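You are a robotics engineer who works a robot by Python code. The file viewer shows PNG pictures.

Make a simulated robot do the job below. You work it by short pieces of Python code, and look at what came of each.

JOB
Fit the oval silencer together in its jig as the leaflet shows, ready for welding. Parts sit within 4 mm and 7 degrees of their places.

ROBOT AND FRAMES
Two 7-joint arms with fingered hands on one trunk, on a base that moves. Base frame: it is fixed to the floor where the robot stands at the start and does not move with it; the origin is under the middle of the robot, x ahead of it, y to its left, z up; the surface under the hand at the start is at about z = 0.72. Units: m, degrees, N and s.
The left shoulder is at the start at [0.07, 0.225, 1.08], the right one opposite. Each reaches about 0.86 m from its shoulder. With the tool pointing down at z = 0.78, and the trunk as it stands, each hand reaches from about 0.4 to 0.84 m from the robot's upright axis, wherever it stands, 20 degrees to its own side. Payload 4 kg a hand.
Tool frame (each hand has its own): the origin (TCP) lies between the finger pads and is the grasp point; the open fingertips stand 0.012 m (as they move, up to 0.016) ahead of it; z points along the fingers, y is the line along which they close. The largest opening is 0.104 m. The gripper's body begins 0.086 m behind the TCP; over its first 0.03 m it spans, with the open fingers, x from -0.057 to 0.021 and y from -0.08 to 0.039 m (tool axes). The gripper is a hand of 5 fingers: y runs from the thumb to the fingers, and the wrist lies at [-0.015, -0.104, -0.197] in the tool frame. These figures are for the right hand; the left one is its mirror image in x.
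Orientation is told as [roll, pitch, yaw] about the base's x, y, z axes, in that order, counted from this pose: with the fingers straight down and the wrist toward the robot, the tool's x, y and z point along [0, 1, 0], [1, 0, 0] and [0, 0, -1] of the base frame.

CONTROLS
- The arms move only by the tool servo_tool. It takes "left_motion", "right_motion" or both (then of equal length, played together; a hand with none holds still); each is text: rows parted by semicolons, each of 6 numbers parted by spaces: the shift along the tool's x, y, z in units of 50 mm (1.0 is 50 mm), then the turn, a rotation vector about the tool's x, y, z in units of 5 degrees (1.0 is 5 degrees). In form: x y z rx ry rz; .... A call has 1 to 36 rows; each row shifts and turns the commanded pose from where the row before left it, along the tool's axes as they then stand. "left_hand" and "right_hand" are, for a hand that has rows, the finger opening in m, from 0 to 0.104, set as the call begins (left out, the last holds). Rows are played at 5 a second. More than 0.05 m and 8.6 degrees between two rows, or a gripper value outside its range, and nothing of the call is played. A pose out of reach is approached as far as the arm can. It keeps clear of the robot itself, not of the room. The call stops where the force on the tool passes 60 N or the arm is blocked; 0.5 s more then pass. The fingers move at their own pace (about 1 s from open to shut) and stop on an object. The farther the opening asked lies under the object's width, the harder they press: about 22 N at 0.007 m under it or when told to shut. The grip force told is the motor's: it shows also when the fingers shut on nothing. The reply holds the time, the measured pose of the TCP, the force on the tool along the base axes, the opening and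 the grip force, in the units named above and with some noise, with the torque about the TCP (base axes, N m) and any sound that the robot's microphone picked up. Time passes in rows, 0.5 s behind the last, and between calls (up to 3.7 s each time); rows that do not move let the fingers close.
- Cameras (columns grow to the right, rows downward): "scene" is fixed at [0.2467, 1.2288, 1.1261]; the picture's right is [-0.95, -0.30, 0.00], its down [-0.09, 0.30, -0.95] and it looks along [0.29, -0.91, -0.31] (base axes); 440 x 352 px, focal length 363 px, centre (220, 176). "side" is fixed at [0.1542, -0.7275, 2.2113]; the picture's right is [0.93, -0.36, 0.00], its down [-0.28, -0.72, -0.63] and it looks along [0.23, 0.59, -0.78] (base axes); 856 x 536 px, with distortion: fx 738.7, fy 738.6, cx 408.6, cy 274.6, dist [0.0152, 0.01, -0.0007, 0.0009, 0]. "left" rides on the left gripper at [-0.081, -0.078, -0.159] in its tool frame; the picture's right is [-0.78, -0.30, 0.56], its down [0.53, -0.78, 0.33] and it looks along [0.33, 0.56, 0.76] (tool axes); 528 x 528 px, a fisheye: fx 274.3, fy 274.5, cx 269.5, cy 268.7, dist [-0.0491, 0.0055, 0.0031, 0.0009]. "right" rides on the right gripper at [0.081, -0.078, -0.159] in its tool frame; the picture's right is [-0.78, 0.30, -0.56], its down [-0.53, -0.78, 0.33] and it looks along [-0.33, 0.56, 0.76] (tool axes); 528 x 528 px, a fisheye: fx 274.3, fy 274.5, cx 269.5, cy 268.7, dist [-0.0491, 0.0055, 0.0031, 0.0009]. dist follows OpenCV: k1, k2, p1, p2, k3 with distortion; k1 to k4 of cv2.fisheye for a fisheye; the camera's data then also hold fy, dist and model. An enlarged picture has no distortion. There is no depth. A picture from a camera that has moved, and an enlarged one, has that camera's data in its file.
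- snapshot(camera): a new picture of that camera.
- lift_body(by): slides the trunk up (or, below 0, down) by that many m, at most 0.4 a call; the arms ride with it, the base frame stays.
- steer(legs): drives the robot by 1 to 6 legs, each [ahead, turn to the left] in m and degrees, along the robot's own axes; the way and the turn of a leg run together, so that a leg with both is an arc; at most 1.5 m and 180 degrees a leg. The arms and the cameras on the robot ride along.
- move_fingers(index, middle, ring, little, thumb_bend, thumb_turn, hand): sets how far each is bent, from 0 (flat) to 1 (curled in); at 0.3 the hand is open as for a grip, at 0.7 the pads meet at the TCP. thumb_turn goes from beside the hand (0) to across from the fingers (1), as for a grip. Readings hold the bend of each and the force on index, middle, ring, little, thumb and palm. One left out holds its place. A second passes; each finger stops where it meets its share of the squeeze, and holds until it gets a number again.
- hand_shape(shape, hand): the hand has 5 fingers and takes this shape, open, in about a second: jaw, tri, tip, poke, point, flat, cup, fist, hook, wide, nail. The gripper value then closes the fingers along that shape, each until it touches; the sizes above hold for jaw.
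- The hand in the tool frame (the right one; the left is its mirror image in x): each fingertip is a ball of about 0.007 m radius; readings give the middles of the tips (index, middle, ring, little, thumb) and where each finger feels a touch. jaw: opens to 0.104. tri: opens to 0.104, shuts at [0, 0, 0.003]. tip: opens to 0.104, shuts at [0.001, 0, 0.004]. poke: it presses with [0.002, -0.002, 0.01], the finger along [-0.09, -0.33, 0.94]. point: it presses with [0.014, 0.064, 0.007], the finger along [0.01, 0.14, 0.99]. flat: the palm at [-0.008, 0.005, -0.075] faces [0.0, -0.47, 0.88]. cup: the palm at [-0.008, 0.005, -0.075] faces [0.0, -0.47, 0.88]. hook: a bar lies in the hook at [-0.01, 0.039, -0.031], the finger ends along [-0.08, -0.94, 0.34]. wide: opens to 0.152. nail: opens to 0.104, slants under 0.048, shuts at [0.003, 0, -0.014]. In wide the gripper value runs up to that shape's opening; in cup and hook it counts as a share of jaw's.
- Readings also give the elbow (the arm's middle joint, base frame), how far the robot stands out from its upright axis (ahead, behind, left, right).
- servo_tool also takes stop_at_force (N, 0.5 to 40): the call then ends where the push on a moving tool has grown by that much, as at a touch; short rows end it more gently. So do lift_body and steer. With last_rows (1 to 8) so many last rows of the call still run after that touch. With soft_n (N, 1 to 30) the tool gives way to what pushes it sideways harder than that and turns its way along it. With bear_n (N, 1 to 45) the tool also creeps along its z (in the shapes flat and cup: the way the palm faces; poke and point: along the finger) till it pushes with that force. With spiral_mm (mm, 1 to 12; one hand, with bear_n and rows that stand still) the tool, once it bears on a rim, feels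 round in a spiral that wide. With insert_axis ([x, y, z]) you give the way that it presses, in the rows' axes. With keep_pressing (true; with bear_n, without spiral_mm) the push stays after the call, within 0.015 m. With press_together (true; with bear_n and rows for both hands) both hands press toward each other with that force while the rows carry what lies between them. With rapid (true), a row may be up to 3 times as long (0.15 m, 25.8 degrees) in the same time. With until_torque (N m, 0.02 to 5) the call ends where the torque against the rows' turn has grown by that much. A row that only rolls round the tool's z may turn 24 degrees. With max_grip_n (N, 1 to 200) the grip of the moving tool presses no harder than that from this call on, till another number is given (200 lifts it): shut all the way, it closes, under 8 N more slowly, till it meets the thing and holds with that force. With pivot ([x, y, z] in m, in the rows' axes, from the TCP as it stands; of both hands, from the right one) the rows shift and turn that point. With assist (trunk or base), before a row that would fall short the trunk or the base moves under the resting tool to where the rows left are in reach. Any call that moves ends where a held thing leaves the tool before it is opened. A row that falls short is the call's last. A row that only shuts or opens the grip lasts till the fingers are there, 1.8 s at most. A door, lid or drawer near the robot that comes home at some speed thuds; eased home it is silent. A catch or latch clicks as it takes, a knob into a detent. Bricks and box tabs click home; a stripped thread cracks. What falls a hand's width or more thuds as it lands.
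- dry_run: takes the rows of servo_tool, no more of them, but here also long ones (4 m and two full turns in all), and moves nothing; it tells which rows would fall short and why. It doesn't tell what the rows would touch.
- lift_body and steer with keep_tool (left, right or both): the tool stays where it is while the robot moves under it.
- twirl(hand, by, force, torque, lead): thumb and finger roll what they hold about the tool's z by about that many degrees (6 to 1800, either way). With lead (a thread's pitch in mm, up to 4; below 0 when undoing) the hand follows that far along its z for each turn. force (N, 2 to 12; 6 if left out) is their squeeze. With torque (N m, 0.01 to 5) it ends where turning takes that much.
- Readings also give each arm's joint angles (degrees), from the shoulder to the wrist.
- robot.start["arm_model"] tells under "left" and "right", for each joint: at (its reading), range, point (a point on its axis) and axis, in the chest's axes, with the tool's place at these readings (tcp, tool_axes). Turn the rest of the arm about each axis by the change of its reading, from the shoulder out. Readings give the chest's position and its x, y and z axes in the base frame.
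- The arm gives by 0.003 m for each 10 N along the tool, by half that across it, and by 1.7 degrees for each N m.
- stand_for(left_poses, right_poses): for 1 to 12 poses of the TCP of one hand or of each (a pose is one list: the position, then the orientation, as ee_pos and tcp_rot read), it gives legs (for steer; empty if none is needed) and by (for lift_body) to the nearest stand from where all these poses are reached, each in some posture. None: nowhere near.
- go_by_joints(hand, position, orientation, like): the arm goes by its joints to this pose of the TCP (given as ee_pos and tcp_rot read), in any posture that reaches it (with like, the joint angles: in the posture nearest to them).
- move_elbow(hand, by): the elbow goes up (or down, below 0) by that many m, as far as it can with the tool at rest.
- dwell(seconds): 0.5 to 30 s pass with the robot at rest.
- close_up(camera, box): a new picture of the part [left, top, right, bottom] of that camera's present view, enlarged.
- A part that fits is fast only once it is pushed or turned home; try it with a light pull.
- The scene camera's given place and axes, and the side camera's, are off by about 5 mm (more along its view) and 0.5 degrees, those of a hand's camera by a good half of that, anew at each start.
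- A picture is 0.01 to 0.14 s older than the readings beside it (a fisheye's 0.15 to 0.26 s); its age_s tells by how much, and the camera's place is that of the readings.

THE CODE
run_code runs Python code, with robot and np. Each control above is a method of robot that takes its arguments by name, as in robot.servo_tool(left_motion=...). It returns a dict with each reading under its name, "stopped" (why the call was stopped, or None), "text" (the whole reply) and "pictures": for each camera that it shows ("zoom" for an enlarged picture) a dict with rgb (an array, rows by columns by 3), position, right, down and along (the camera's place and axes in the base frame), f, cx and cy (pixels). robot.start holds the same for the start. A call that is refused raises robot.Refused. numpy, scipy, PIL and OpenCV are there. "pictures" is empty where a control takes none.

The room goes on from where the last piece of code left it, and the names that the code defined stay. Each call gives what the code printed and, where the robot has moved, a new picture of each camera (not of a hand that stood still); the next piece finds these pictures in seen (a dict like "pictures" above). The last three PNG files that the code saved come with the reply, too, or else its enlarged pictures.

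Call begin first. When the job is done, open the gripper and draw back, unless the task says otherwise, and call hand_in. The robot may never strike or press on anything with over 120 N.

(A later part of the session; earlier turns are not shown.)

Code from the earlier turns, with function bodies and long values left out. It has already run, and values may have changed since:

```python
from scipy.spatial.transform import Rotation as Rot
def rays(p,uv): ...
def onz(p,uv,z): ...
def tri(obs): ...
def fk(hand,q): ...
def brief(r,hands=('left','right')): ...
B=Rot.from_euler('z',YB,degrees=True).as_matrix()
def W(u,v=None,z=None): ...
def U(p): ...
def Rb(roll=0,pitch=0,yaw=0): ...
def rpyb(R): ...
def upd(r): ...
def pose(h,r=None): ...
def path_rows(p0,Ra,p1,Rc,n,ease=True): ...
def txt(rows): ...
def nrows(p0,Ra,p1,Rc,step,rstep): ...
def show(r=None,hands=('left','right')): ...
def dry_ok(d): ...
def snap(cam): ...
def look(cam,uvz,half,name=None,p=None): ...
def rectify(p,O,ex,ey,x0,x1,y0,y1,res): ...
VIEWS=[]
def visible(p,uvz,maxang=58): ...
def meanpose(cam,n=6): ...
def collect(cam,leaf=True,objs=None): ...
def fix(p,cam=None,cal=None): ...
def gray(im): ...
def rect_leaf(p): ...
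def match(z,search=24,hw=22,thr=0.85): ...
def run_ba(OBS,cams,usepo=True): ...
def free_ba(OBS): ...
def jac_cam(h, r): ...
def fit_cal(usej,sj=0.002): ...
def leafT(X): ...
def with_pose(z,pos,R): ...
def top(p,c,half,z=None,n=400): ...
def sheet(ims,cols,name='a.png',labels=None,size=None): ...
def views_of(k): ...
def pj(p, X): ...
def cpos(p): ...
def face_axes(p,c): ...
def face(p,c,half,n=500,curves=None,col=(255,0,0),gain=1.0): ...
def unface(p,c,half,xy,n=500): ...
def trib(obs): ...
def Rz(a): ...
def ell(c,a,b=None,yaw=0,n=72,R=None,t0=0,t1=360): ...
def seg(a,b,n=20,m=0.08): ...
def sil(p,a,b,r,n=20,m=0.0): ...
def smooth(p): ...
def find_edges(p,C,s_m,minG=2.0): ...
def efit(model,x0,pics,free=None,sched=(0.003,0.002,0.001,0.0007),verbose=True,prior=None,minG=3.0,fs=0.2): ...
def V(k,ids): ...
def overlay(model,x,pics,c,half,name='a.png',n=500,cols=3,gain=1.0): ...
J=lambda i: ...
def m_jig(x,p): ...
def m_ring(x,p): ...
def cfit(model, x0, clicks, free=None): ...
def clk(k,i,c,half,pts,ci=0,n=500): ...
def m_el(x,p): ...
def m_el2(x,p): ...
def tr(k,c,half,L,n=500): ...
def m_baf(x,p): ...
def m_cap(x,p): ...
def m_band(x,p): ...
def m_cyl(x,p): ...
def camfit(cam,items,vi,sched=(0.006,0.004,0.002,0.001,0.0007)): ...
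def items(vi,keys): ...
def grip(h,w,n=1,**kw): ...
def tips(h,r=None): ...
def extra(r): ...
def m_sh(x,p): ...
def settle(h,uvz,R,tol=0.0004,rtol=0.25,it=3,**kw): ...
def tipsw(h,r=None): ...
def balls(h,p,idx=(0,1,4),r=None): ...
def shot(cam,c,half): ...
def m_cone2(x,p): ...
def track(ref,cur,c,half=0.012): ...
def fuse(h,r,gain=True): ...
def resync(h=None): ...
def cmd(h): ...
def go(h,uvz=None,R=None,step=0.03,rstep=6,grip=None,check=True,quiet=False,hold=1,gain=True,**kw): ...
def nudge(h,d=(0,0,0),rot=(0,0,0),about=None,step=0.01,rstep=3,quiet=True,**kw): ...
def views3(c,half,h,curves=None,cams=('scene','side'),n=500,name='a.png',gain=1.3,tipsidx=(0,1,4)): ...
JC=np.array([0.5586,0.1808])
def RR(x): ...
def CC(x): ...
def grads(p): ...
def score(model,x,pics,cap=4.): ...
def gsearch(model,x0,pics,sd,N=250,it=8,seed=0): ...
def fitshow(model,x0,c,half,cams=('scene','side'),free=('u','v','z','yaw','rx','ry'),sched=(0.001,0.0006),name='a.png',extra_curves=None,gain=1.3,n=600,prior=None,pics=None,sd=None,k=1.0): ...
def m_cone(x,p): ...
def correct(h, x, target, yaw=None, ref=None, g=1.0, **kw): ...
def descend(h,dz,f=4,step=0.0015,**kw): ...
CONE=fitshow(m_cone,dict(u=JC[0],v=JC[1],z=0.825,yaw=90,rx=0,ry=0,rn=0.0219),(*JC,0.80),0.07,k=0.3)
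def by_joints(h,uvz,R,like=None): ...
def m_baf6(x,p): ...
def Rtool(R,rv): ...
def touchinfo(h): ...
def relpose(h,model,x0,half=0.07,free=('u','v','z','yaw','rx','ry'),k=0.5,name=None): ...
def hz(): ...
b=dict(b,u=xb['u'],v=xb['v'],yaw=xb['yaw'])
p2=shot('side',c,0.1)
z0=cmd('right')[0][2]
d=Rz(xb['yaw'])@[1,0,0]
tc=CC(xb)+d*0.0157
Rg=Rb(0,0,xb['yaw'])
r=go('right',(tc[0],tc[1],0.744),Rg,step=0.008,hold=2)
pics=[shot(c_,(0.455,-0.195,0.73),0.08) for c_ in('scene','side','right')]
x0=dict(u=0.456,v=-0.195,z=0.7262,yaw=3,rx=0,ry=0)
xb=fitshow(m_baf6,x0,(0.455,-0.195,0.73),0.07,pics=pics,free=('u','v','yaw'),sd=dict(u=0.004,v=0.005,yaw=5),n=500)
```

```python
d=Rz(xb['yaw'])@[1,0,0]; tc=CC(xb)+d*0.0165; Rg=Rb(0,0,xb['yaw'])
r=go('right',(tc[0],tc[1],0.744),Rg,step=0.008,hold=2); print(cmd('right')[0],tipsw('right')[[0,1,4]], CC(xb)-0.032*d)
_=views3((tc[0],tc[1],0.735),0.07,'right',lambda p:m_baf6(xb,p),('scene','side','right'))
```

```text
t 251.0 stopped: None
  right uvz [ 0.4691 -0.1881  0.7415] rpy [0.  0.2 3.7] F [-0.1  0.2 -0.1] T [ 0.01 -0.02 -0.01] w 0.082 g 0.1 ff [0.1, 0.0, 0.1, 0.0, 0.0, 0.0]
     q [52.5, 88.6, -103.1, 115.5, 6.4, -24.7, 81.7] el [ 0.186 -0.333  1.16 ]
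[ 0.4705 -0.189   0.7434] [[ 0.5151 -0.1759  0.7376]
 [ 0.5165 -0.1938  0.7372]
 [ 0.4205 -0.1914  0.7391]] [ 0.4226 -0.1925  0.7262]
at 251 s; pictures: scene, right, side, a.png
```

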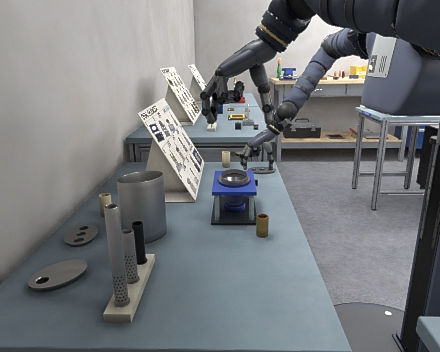

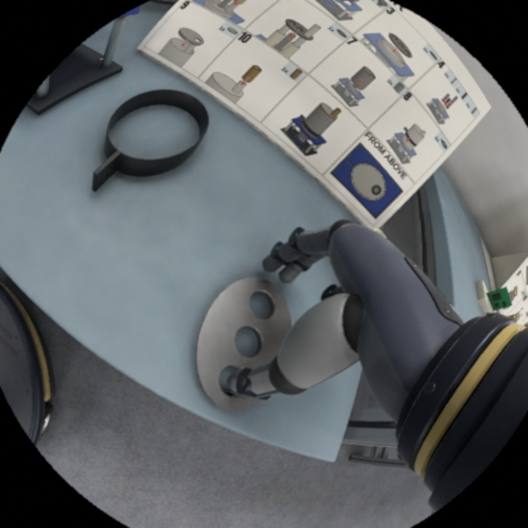

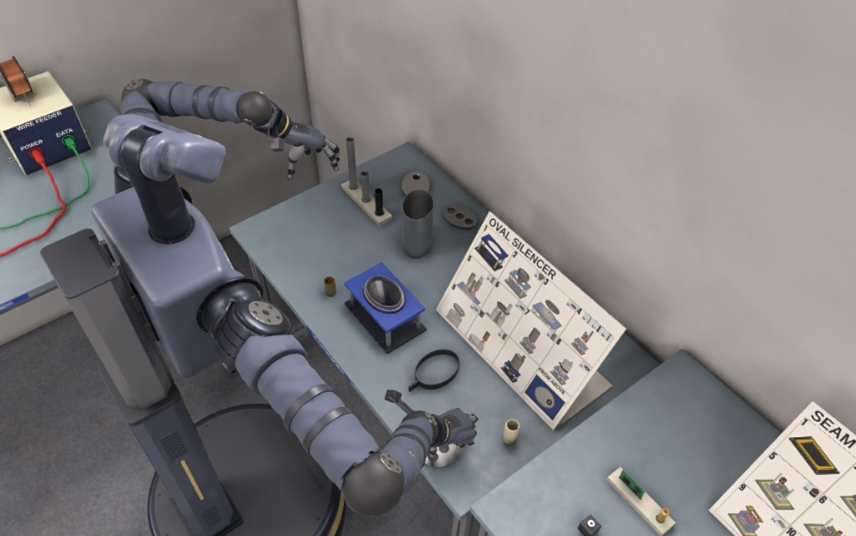

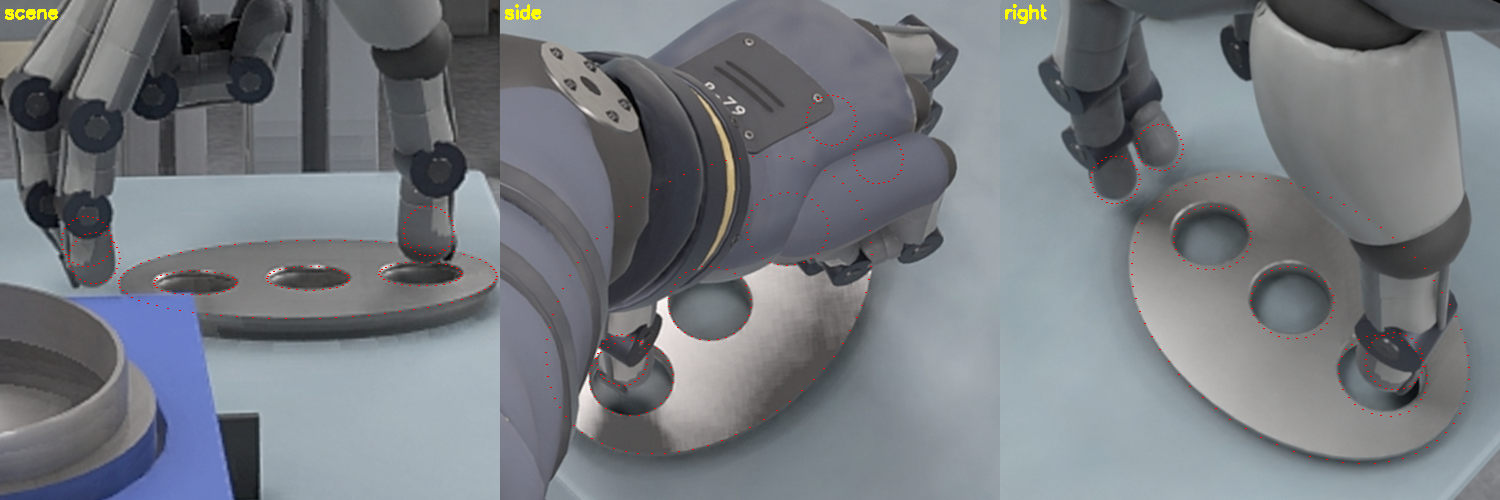

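```python
r=nudge('right',(0.0015,-0.0005,0))
st=descend('right',0.014,2.0,step=0.001); touchinfo('right')
r=grip('right',0.073,4,max_grip_n=3); show(r,('right',)); touchinfo('right')
p_=cmd('right')[0]
r=go('right',p_+[-0.030,0.005,0.0],Rb(0,0,0),step=0.003,rstep=1,gain=False,hold=3); touchinfo('right')
xb=fitshow(m_baf6,dict(xb,u=xb['u']-0.03,v=xb['v']+0.005,yaw=0),(0.425,-0.185,0.73),0.07,cams=('scene','side','right'),free=('u','v','yaw'),sd=dict(u=0.003,v=0.003,yaw=3),n=500)
```

```text
>> stopped in row 13 (right hand): the force on the tool changed by as much as was asked; the commanded pose now lies on the row's line, as far along as the tool got
stopped: stopped in row 13 (right hand): the force on the tool changed by as much as was asked; the commanded pose now lies on the row's line, as far along as the tool got
t 255.2 stopped: None
  right uvz [ 0.4718 -0.1892  0.7321] rpy [0.1 0.1 3.8] F [-0.4  0.1  1.3] T [-0.02 -0.1   0.01] w 0.082 g 0.0 ff [0.0, 2.4, 0.1, 0.0, 0.0, 0.1]
     q [51.3, 87.1, -103.1, 113.9, 3.5, -24.4, 84.6] el [ 0.193 -0.333  1.155]
     idx c [ 9.2 46.7  3.7] touch-c None F 0.0
     mid c [-8.6 46.9  4.4] touch-c [-2.8  1.   8.1] F 2.4
     thb c [ -0.2 -48.7   2.6] touch-c None F 0.0
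t 256.9 stopped: None
  right uvz [ 0.4719 -0.1894  0.7324] rpy [0.1 0.1 3.7] F [-0.1 -0.3  1.3] T [-0.02 -0.06  0.02] w 0.0754 g 0.1 ff [0.0, 1.7, 0.1, 0.0, 0.0, 0.0]
     q [51.3, 87.1, -103.1, 113.9, 3.4, -24.4, 84.7] el [ 0.193 -0.333  1.155]
     idx c [ 8.5 42.8  4.6] touch-c None F 0.0
     mid c [-8.9 43.2  4.5] touch-c [-3.1  0.3  8.1] F 1.7
     thb c [  0.1 -44.7   3.9] touch-c None F 0.0
t 259.9 stopped: None
  right uvz [ 0.4405 -0.1848  0.7327] rpy [-0.  -0.1 -0.1] F [0.4 0.2 0.3] T [ 0.01 -0.01 -0.02] w 0.0728 g 0.5 ff [0.3, 0.7, 0.0, 0.1, 0.4, 0.0]
     q [47.9, 89.4, -104.1, 118.9, -6.7, -29.5, 95.9] el [ 0.181 -0.334  1.161]
     idx c [ 8.6 41.8  3.9] touch-c None F 0.3
     mid c [-8.9 43.2  4.5] touch-c [-1.2 -2.8  2.4] F 0.7
     thb c [  0.4 -43.7   2.2] touch-c [2.7 5.3 3.1] F 0.4
{'u': 0.4255, 'v': -0.1856, 'yaw': 0.6966} | mad mm [(0.3, 147), (0.27, 84), (0.33, 122)]
at 260 s; pictures: scene, right, side, a.png
```

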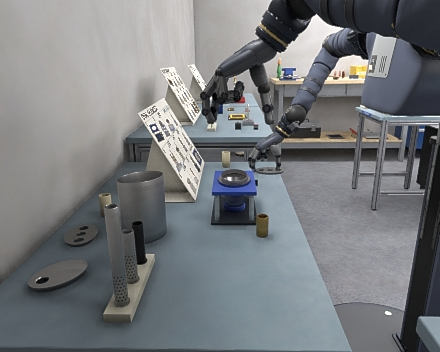

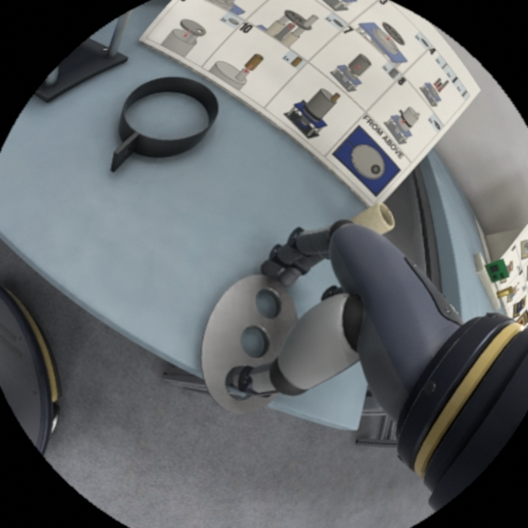

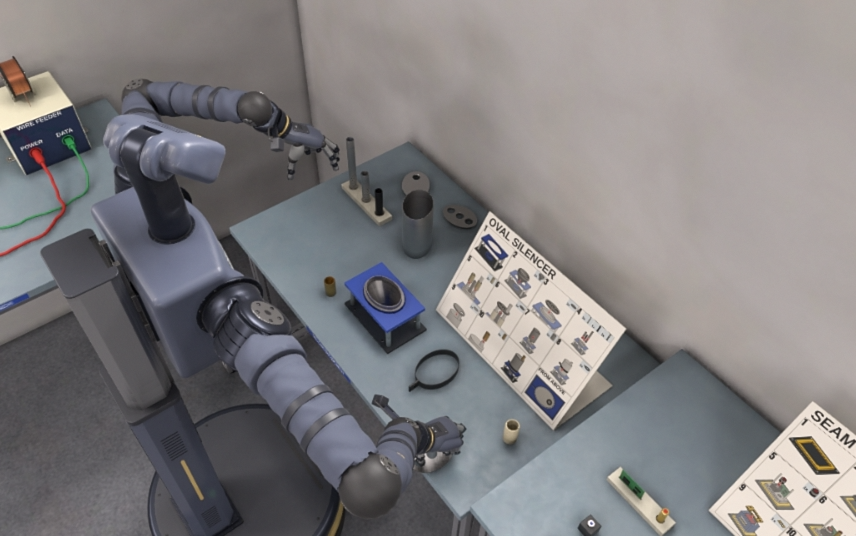

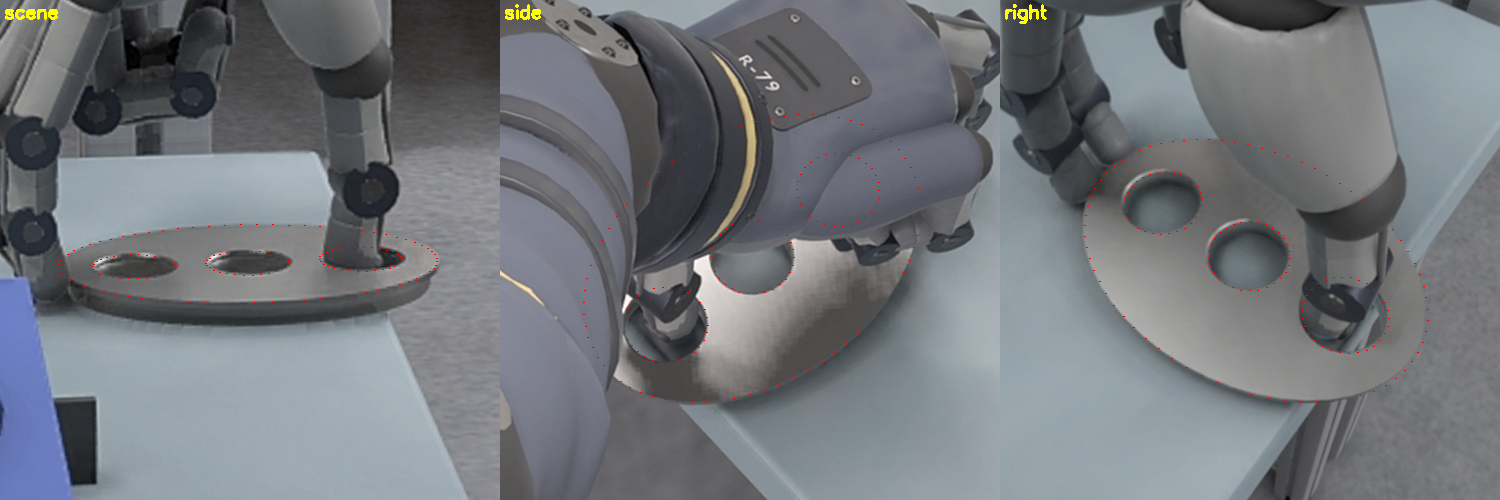

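```python
r=nudge('right',(-0.0245,0,0),step=0.002,hold=2); 
xb=fitshow(m_baf6,dict(xb,u=xb['u']-0.0245),(0.40,-0.185,0.73),0.07,cams=('scene','side','right'),free=('u','v','yaw'),sd=dict(u=0.002,v=0.002,yaw=2),n=500,name=None)
T=tipsw('right'); piv=(T[0]+T[1])/2
r=nudge('right',(0,0,0),(0,-3.3,0),about=piv,rstep=1,hold=2,quiet=False); print(tipsw('right')[[0,1,4]]); touchinfo('right')
st=descend('right',0.002,1.5,step=0.0005); touchinfo('right')
r=grip('right',0.055,8,max_grip_n=14); show(r,('right',)); touchinfo('right')
x=fitshow(m_baf6,dict(xb),(0.40,-0.185,0.73),0.07,cams=('scene','side','right'),k=0.5,n=500)
```

```text
{'u': 0.4015, 'v': -0.1857, 'yaw': 0.4152} | mad mm [(0.16, 151), (0.42, 75), (0.16, 129)]
t 264.3 stopped: None
  right uvz [ 0.4162 -0.1844  0.7294] rpy [ 0.2 -3.1  0.1] F [ 0.1 -0.2  0.7] T [ 0.02 -0.01 -0.02] w 0.0746 g 0.0 ff [0.1, 0.5, 0.1, 0.1, 0.1, 0.1]
     q [44.8, 91.3, -107.2, 120.8, -24.2, -31.6, 110.5] el [ 0.17  -0.334  1.168]
[[ 0.46   -0.1748  0.7284]
 [ 0.4608 -0.1929  0.7283]
 [ 0.3717 -0.1839  0.7246]]
     idx c [ 9.5 43.7  3.4] touch-c None F 0.1
     mid c [-8.6 44.5  3.5] touch-c [-4.2 -0.4  8.1] F 0.5
     thb c [  0.6 -44.6   2.4] touch-c None F 0.1
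   >> stopped in row 3 (right hand): the force on the tool changed by as much as was asked; the commanded pose now lies on the row's line, as far along as the tool got
stopped: stopped in row 3 (right hand): the force on the tool changed by as much as was asked; the commanded pose now lies on the row's line, as far along as the tool got
t 266.0 stopped: None
  right uvz [ 0.4165 -0.1845  0.729 ] rpy [ 0.2 -3.1  0.1] F [-0.1 -0.5  0.5] T [-0.01  0.03 -0.03] w 0.0742 g 0.1 ff [0.1, 0.1, 0.1, 0.1, 0.1, 0.0]
     q [44.8, 91.3, -107.1, 120.7, -24.1, -31.6, 110.4] el [ 0.172 -0.334  1.17 ]
     idx c [ 9.5 43.7  3.4] touch-c None F 0.1
     mid c [-9.  42.4  3.3] touch-c None F 0.1
     thb c [  0.6 -44.6   2.4] touch-c None F 0.1
t 268.2 stopped: None
  right uvz [ 0.4166 -0.1844  0.7291] rpy [ 0.2 -3.1  0.1] F [-0.1 -0.1  0.2] T [-0.03  0.01 -0.01] w 0.0657 g 14.5 ff [6.7, 7.5, 0.0, 0.0, 13.7, 0.0]
     q [44.7, 91.2, -107.1, 120.7, -24.2, -31.6, 110.5] el [ 0.172 -0.334  1.17 ]
     idx c [ 9.5 40.1  3.9] touch-c [-0.6 -4.2  0.1] F 6.7
     mid c [-8.3 41.3  4. ] touch-c [ 0.4 -4.4  0.5] F 7.5
     thb c [ -0.5 -41.9   3.3] touch-c [1.2 5.  0.4] F 13.7
{'u': 0.401, 'v': -0.184, 'z': 0.7266, 'yaw': -0.1493, 'rx': 0.2, 'ry': -0.0963} | mad mm [(0.11, 149), (0.2, 80), (0.31, 132)]
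at 268 s; pictures: scene, right, side, a.png
```

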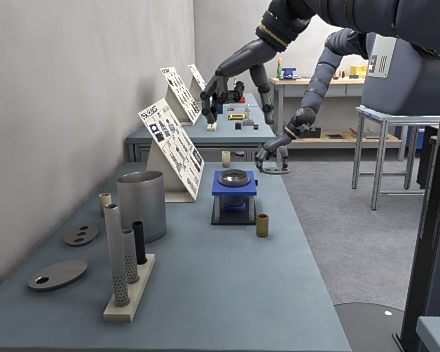

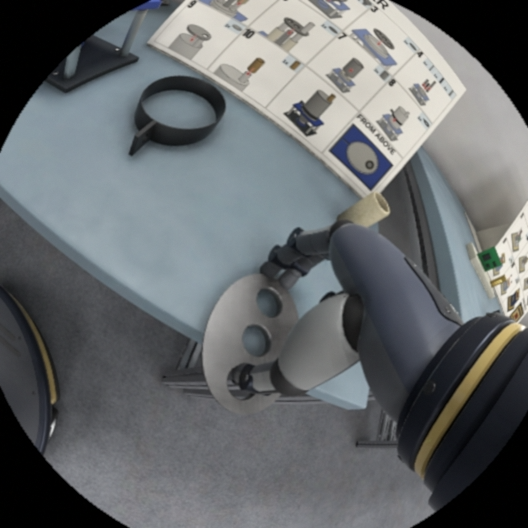

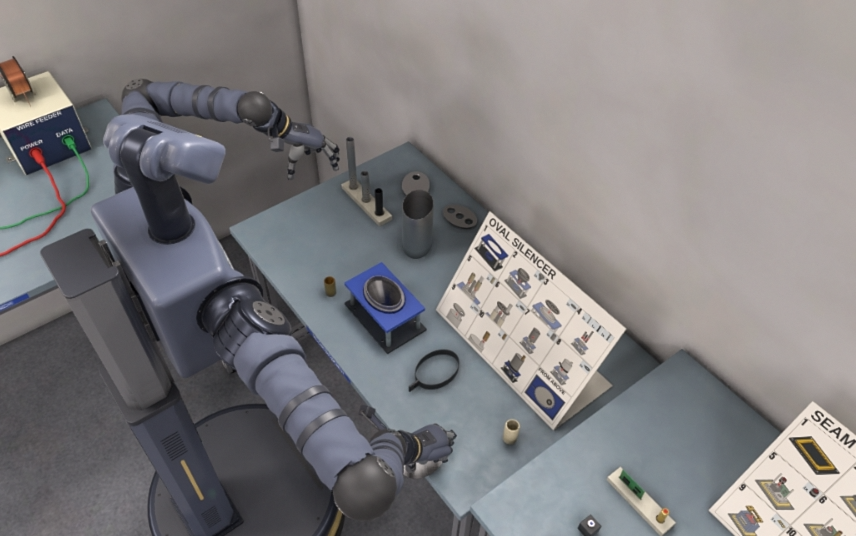

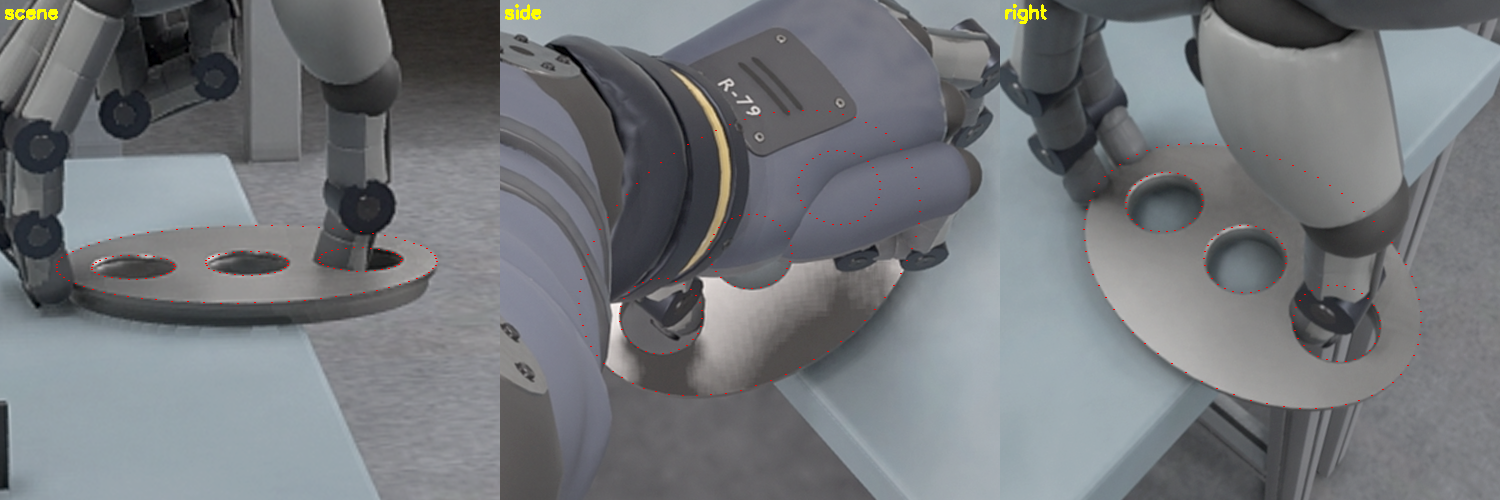

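```python
for i in range(5):
    r=nudge('right',(0,0,0.0015),step=0.001,hold=3)
    print(i,r['clock'],U(pose('right')[0]),np.round(U(r['right_mean force']),1),r['right_grip_width'],r['right_finger forces'],r['right_bend'])
    if r['stopped'] or r['right_grip_width']<0.062: break
touchinfo('right')
x=fitshow(m_baf6,dict(x,z=0.732),(0.40,-0.185,0.73),0.07,cams=('scene','side','right'),k=0.8,n=500)
```

```text
0 269.3 [ 0.4168 -0.1851  0.7298] [ 0.3 -0.1 -1.3] 0.0658 [6.7, 6.8, 0.1, 0.0, 13.5, 0.0] [0.44, 0.44, 1.0, 1.0, 0.45, 0.99]
1 270.4 [ 0.4167 -0.1854  0.732 ] [ 0.1 -0.1 -0.9] 0.0658 [6.6, 6.7, 0.1, 0.1, 13.7, 0.0] [0.44, 0.44, 1.0, 1.0, 0.45, 0.99]
2 271.5 [ 0.4159 -0.185   0.734 ] [-0.4  0.4 -1.4] 0.0658 [6.6, 6.8, 0.0, 0.0, 13.5, 0.0] [0.44, 0.44, 1.0, 1.0, 0.45, 0.99]
3 272.6 [ 0.4163 -0.1838  0.7351] [-0.1 -0.1 -1.4] 0.0658 [6.7, 6.7, 0.0, 0.1, 13.6, 0.0] [0.44, 0.44, 1.0, 1.0, 0.45, 0.99]
4 273.7 [ 0.416  -0.1848  0.7374] [ 0.2 -0.2 -1. ] 0.0658 [6.7, 6.7, 0.0, 0.0, 13.6, 0.2] [0.44, 0.44, 1.0, 1.0, 0.45, 0.99]
     idx c [ 9.5 40.1  3.9] touch-c [-1.7 -4.9 -0.6] F 6.7
     mid c [-8.3 41.3  4. ] touch-c [ 0.2 -5.7 -1.1] F 6.7
     thb c [  0.5 -41.    3. ] touch-c [0.  4.5 0.5] F 13.6
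{'u': 0.4009, 'v': -0.1849, 'z': 0.7332, 'yaw': -0.178, 'rx': 0.0077, 'ry': -0.3226} | mad mm [(0.17, 146), (0.33, 75), (0.29, 125)]
at 274 s; pictures: scene, right, side, a.png
```

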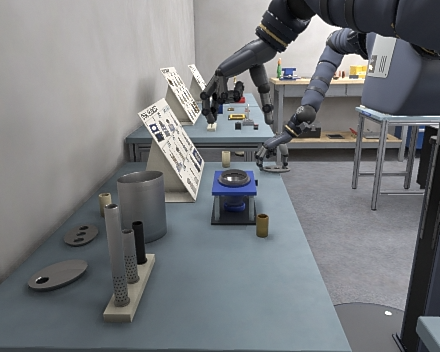

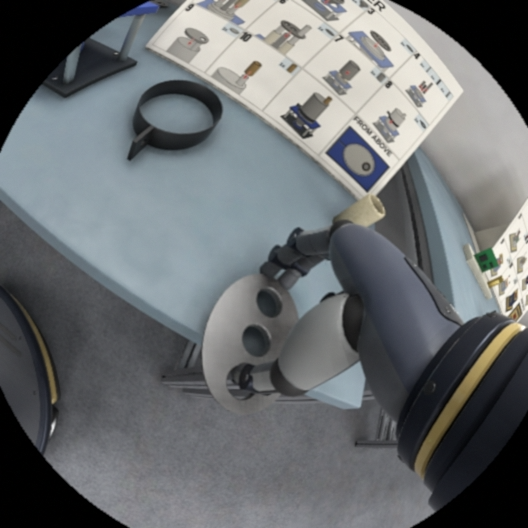

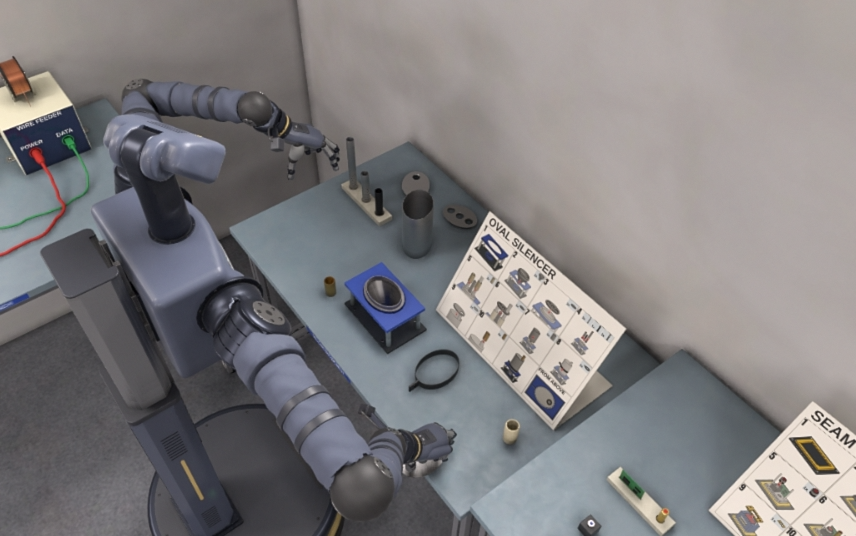

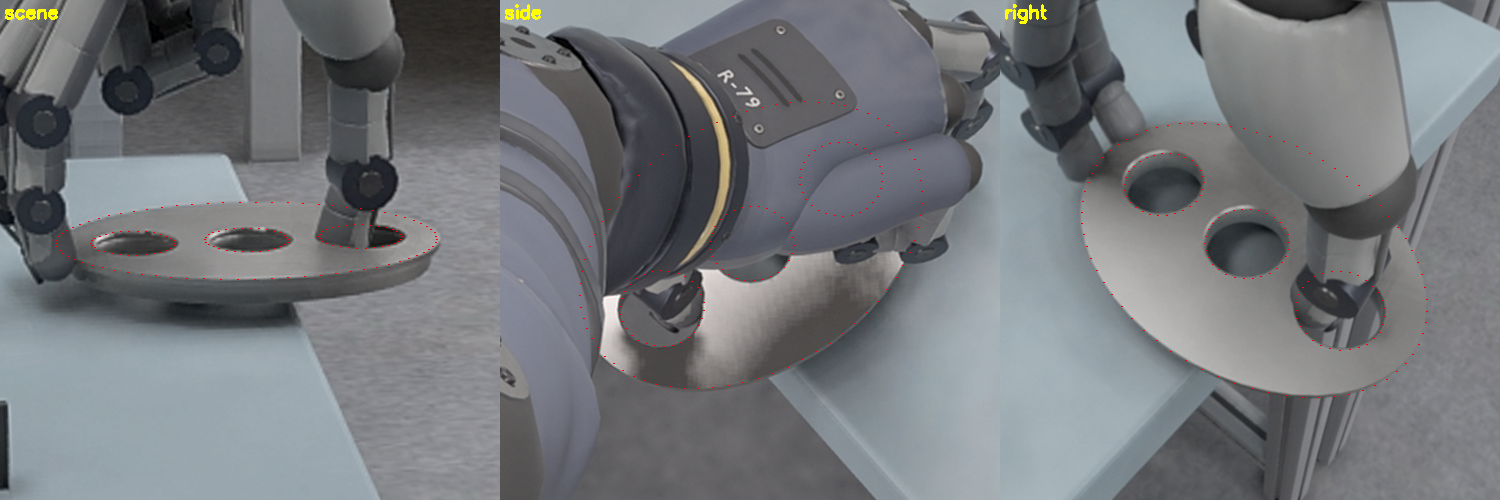

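```python
def held(h,x):  # store part pose in the commanded tool frame
    p,R=cmd(h); return (R.T@(CC(x)-p),R.T@RR(x))
def pose_to_x(c,R):
    yaw=np.degrees(np.arctan2(R[1,0],R[0,0])); rv=np.degrees(Rot.from_matrix(R@Rz(yaw).T).as_rotvec())
    return dict(u=c[0],v=c[1],z=c[2],yaw=yaw+rv[2],rx=rv[0],ry=rv[1])
def predict(h,H):
    p,R=cmd(h); return pose_to_x(p+R@H[0],R@H[1])
def hand_for(H,c,yaw):
    R=Rz(yaw)@H[1].T; return np.array(c)-R@H[0],B@R
HB=held('right',x); z_a=hz()
r=nudge('right',(0.05,0.01,0.003),step=0.006,hold=1)
r=upd(robot.dwell(seconds=8)); show(r,('right',)); touchinfo('right'); z_b=hz()
sheet([z_a['rgb'],z_b['rgb']],2,'b.png')
if r['right_grip_width']>0.064 and not r['stopped']:
    r=nudge('right',(0,0,0.125),step=0.012,quiet=False)
    p_,R_=hand_for(HB,(CONE['u'],CONE['v'],0.862),90.3)
    r=go('right',p_,R_,step=0.015,rstep=4,hold=3)
    x=fitshow(m_baf6,predict('right',HB),(*JC,0.845),0.07,cams=('scene','side','right'),n=500)
```

```text
t 283.9 stopped: None
  right uvz [ 0.4669 -0.1745  0.7389] rpy [ 0.2 -3.1  0.1] F [-0.  -0.1 -1.2] T [ 0.04 -0.01  0.  ] w 0.0669 g 13.9 ff [6.7, 6.8, 0.0, 0.1, 13.5, 0.0]
     q [47.9, 87.3, -101.8, 118.6, -7.6, -31.3, 97.0] el [ 0.189 -0.334  1.156]
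     idx c [ 7.6 39.9  3.7] touch-c [ 0.9 -3.7  0.1] F 6.7
     mid c [-8.  40.   3.5] touch-c [ 1.2 -4.3  0.4] F 6.8
     thb c [  1.  -41.8   3. ] touch-c [0.7 5.  0.8] F 13.5
t 286.5 stopped: None
  right uvz [ 0.4673 -0.1738  0.8645] rpy [ 0.2 -3.1 -0. ] F [-0.3 -0.3 -1.8] T [-0.01 -0.02  0.03] w 0.0677 g 14.0 ff [6.7, 6.6, 0.1, 0.1, 13.9, 0.1]
     q [50.8, 102.9, -85.7, 133.6, 28.0, -33.5, 67.1] el [ 0.126 -0.332  1.216]
   >> stopped in row 14 (right hand): the held thing left the tool; the commanded pose is now the measured one
t 289.6 stopped: stopped in row 14 (right hand): the held thing left the tool; the commanded pose is now the measured one
  right uvz [ 0.5079 -0.0051  0.8656] rpy [ 0.  -2.9 40.5] F [-0.5 -0.3 -0.2] T [-0.04 -0.02 -0.03] w 0.0537 g 0.1 ff [0.0, 0.0, 0.1, 0.1, 0.0, 0.1]
     q [56.6, 78.5, -80.9, 130.9, 54.9, -38.5, 21.9] el [ 0.238 -0.323  1.136]
{'u': 0.4974, 'v': -0.0296, 'z': 0.8588, 'yaw': 39.7472, 'rx': 1.1801, 'ry': 4.3088} | mad mm [(0.43, 97), None, None]
at 290 s; pictures: scene, right, side, b.png, a.png
```

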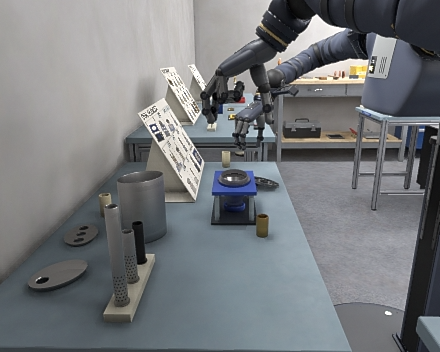

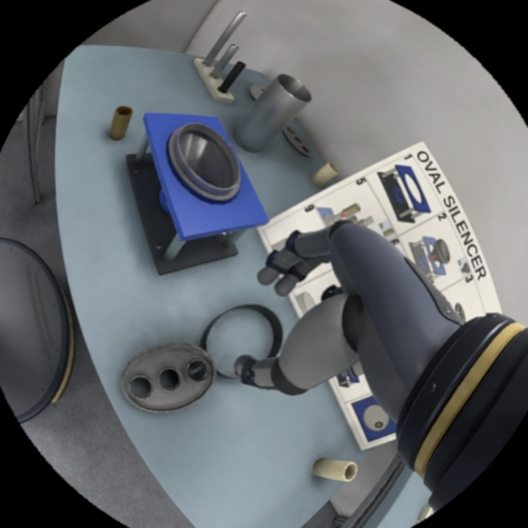

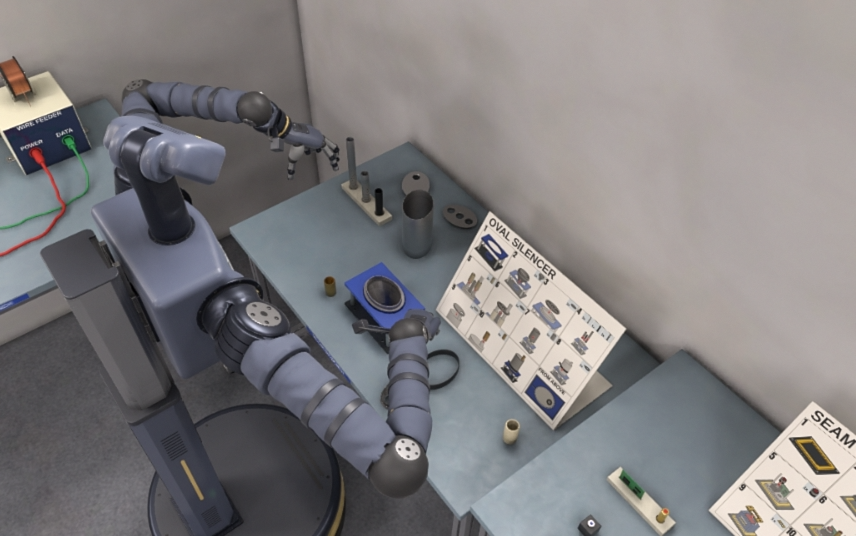

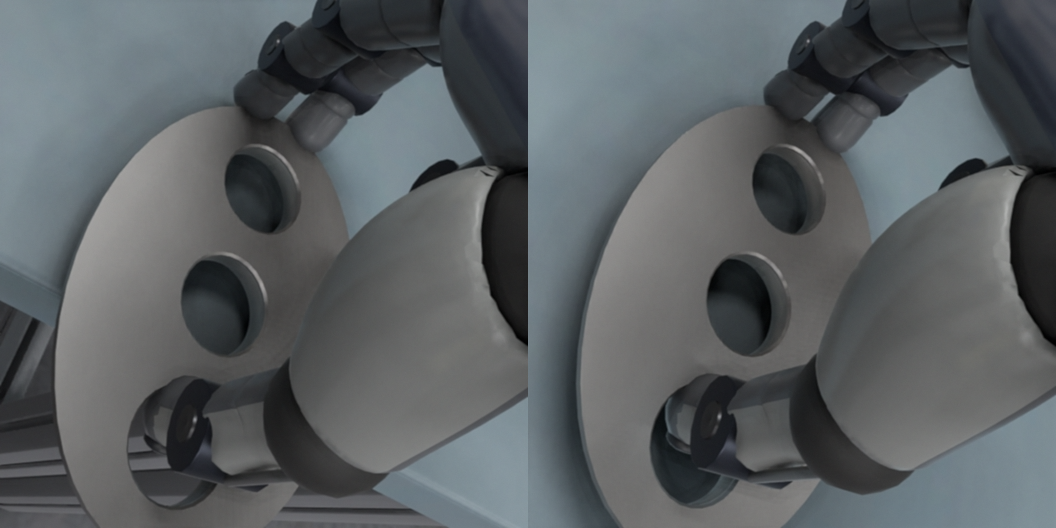

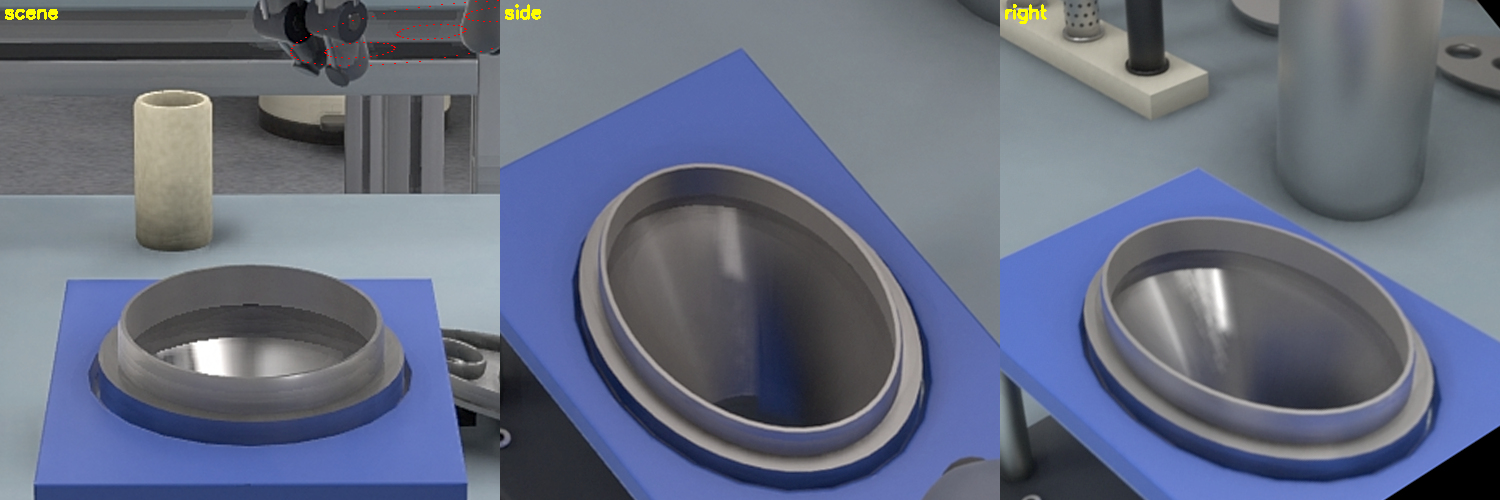

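```python
r=upd(robot.dwell(seconds=1)); resync('right')
c=(0.475,-0.025,0.732)
p1=shot('right',c,0.09); p2=shot('scene',c,0.07); p3=shot('left',c,0.1); p4=shot('right',(0.53,-0.02,0.73),0.13)
sheet([face(p1,c,0.075,700,gain=1.3),face(p2,c,0.07,700,gain=1.3),face(p3,c,0.09,700,gain=1.3),top(p4,(0.53,-0.02,0.733),0.12,n=700)],2)
```

```text
at 291 s; pictures: scene, side, a.png
```

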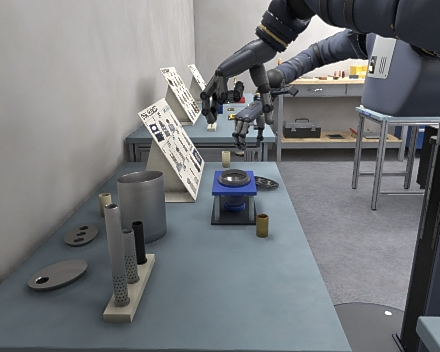

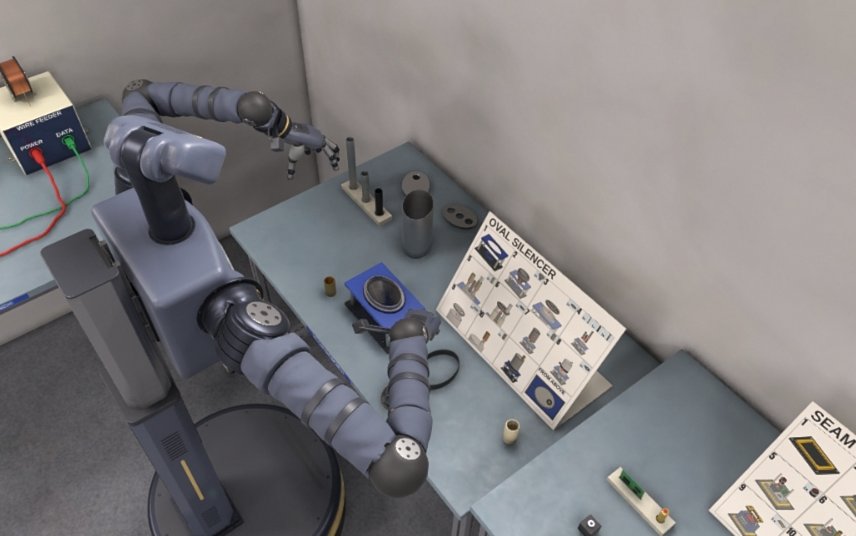

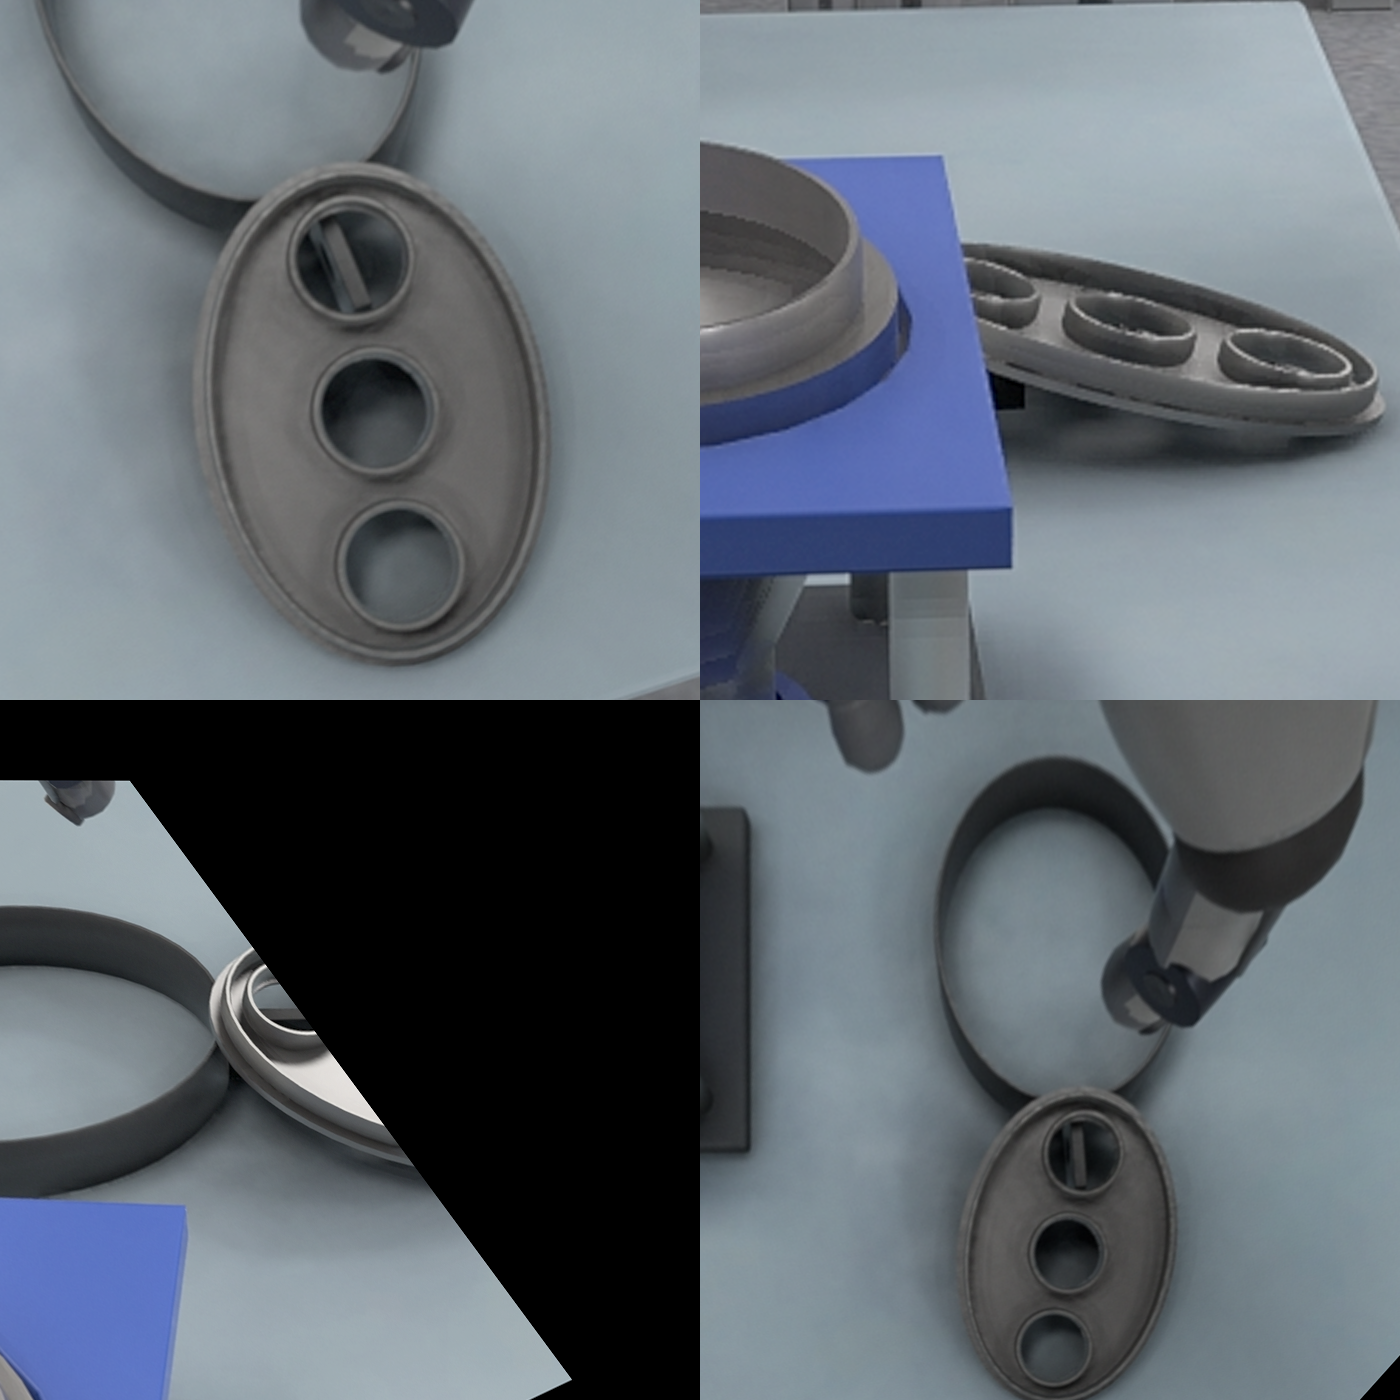

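```python
def m_bafU(x,p):   # upside down; origin on the flange face that now looks down, axis up through the skirt
    c=CC(x);R=RR(x);ax=R[:,2]
    return [ell(c+0.002*ax,0.0534,0.0375,R=R),ell(c+x['h']*ax,x['sa'],x['sa']-0.0159,R=R)]+[ell(c+x['h']*ax+k*0.032*R[:,0],rr,R=R,n=30) for k in(-1,0,1) for rr in(x['r1'],x['r2'])]
c=(0.463,-0.03,0.732)
pics=[shot('right',c,0.075),shot('scene',c,0.06),shot('left',(0.48,-0.03,0.73),0.08)]
print(onz(p4,pj(p4,np.array([[0.53-(1255-1050)*0.24/700,-0.02-(1067-1050)*0.24/700,0.733]])),0.738)@B)
x0=dict(u=0.461,v=-0.026,z=0.731,yaw=-9,rx=0,ry=-13,h=0.007,sa=0.0503,r1=0.0118,r2=0.0132)
xu=fitshow(m_bafU,x0,c,0.065,pics=pics,free=('u','v','z','yaw','rx','ry','h','sa','r1','r2'),sd=dict(u=0.002,v=0.002,z=0.002,yaw=2,rx=2,ry=1.5),n=600)
E=ell(CC(xu),0.0534,0.0375,R=RR(xu)); print(E[:,2].min(),E[:,2].max())
```

```text
[[ 0.4585 -0.0254  0.738 ]]
{'u': 0.4605, 'v': -0.0255, 'z': 0.7322, 'yaw': -7.4833, 'rx': 1.6255, 'ry': -13.4386, 'h': 0.0074, 'sa': 0.0507, 'r1': 0.0119, 'r2': 0.013} | mad mm [(0.11, 300), (0.29, 251), (0.37, 50)]
0.7199125849262626 0.7444972800487124
at 291 s; pictures: a.png
```

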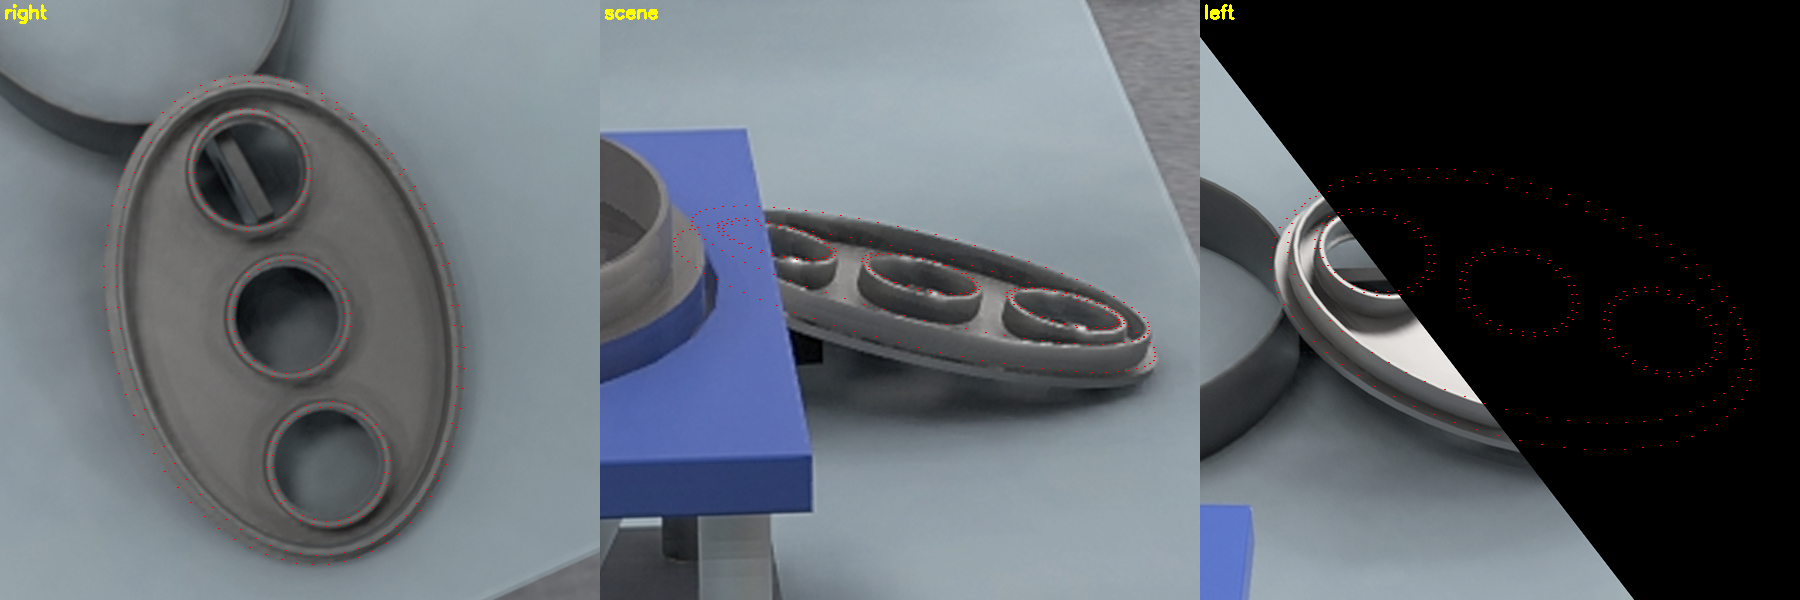

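```python
def Rw(rv): return B@Rot.from_rotvec(np.radians(rv)).as_matrix()@B.T
Rg=Rw(Rz(xu['yaw'])@[0,-7,0])@Rb(0,0,xu['yaw']+90)
tc=CC(xu)+0.0035*RR(xu)[:,0]
r=go('right',(tc[0],tc[1],0.80),Rg,grip=0.092,step=0.015)
r=go('right',(tc[0],tc[1],0.765),Rg,step=0.012)
r=go('right',(tc[0],tc[1],0.750),Rg,step=0.008,hold=2); print(tipsw('right')[[0,1,4]])
_=views3((tc[0],tc[1],0.738),0.07,'right',lambda p:m_bafU(xu,p),('scene','right'),n=600)
```

```text
t 292.9 stopped: None
  right uvz [ 0.4644 -0.0249  0.7998] rpy [-6.9 -0.3 82.7] F [-0.1 -0.3 -0.5] T [ 0.05 -0.02  0.02] w 0.0921 g 0.1 ff [0.0, 0.0, 0.1, 0.0, 0.1, 0.0]
     q [53.7, 78.2, -86.9, 120.5, 94.4, -35.1, -56.9] el [ 0.237 -0.323  1.13 ]
t 293.9 stopped: None
  right uvz [ 0.4632 -0.0276  0.7649] rpy [-7.   0.2 82.7] F [ 0.6 -0.3  0.3] T [0.   0.   0.02] w 0.0921 g 0.1 ff [0.0, 0.0, 0.0, 0.0, 0.1, 0.0]
     q [50.3, 75.4, -88.4, 116.6, 92.5, -31.5, -58.7] el [ 0.247 -0.318  1.111]
t 294.8 stopped: None
  right uvz [ 0.465  -0.0259  0.7497] rpy [-7.1  0.2 82.7] F [-0.2 -0.1 -0.3] T [-0.01  0.01 -0.01] w 0.0921 g 0.1 ff [0.1, 0.1, 0.0, 0.1, 0.1, 0.0]
     q [48.9, 73.9, -88.9, 114.5, 92.5, -30.1, -60.1] el [ 0.25  -0.316  1.108]
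[[ 0.463   0.0279  0.7441]
 [ 0.4799  0.0262  0.7464]
 [ 0.4581 -0.0795  0.7474]]
at 295 s; pictures: scene, right, side, a.png
```

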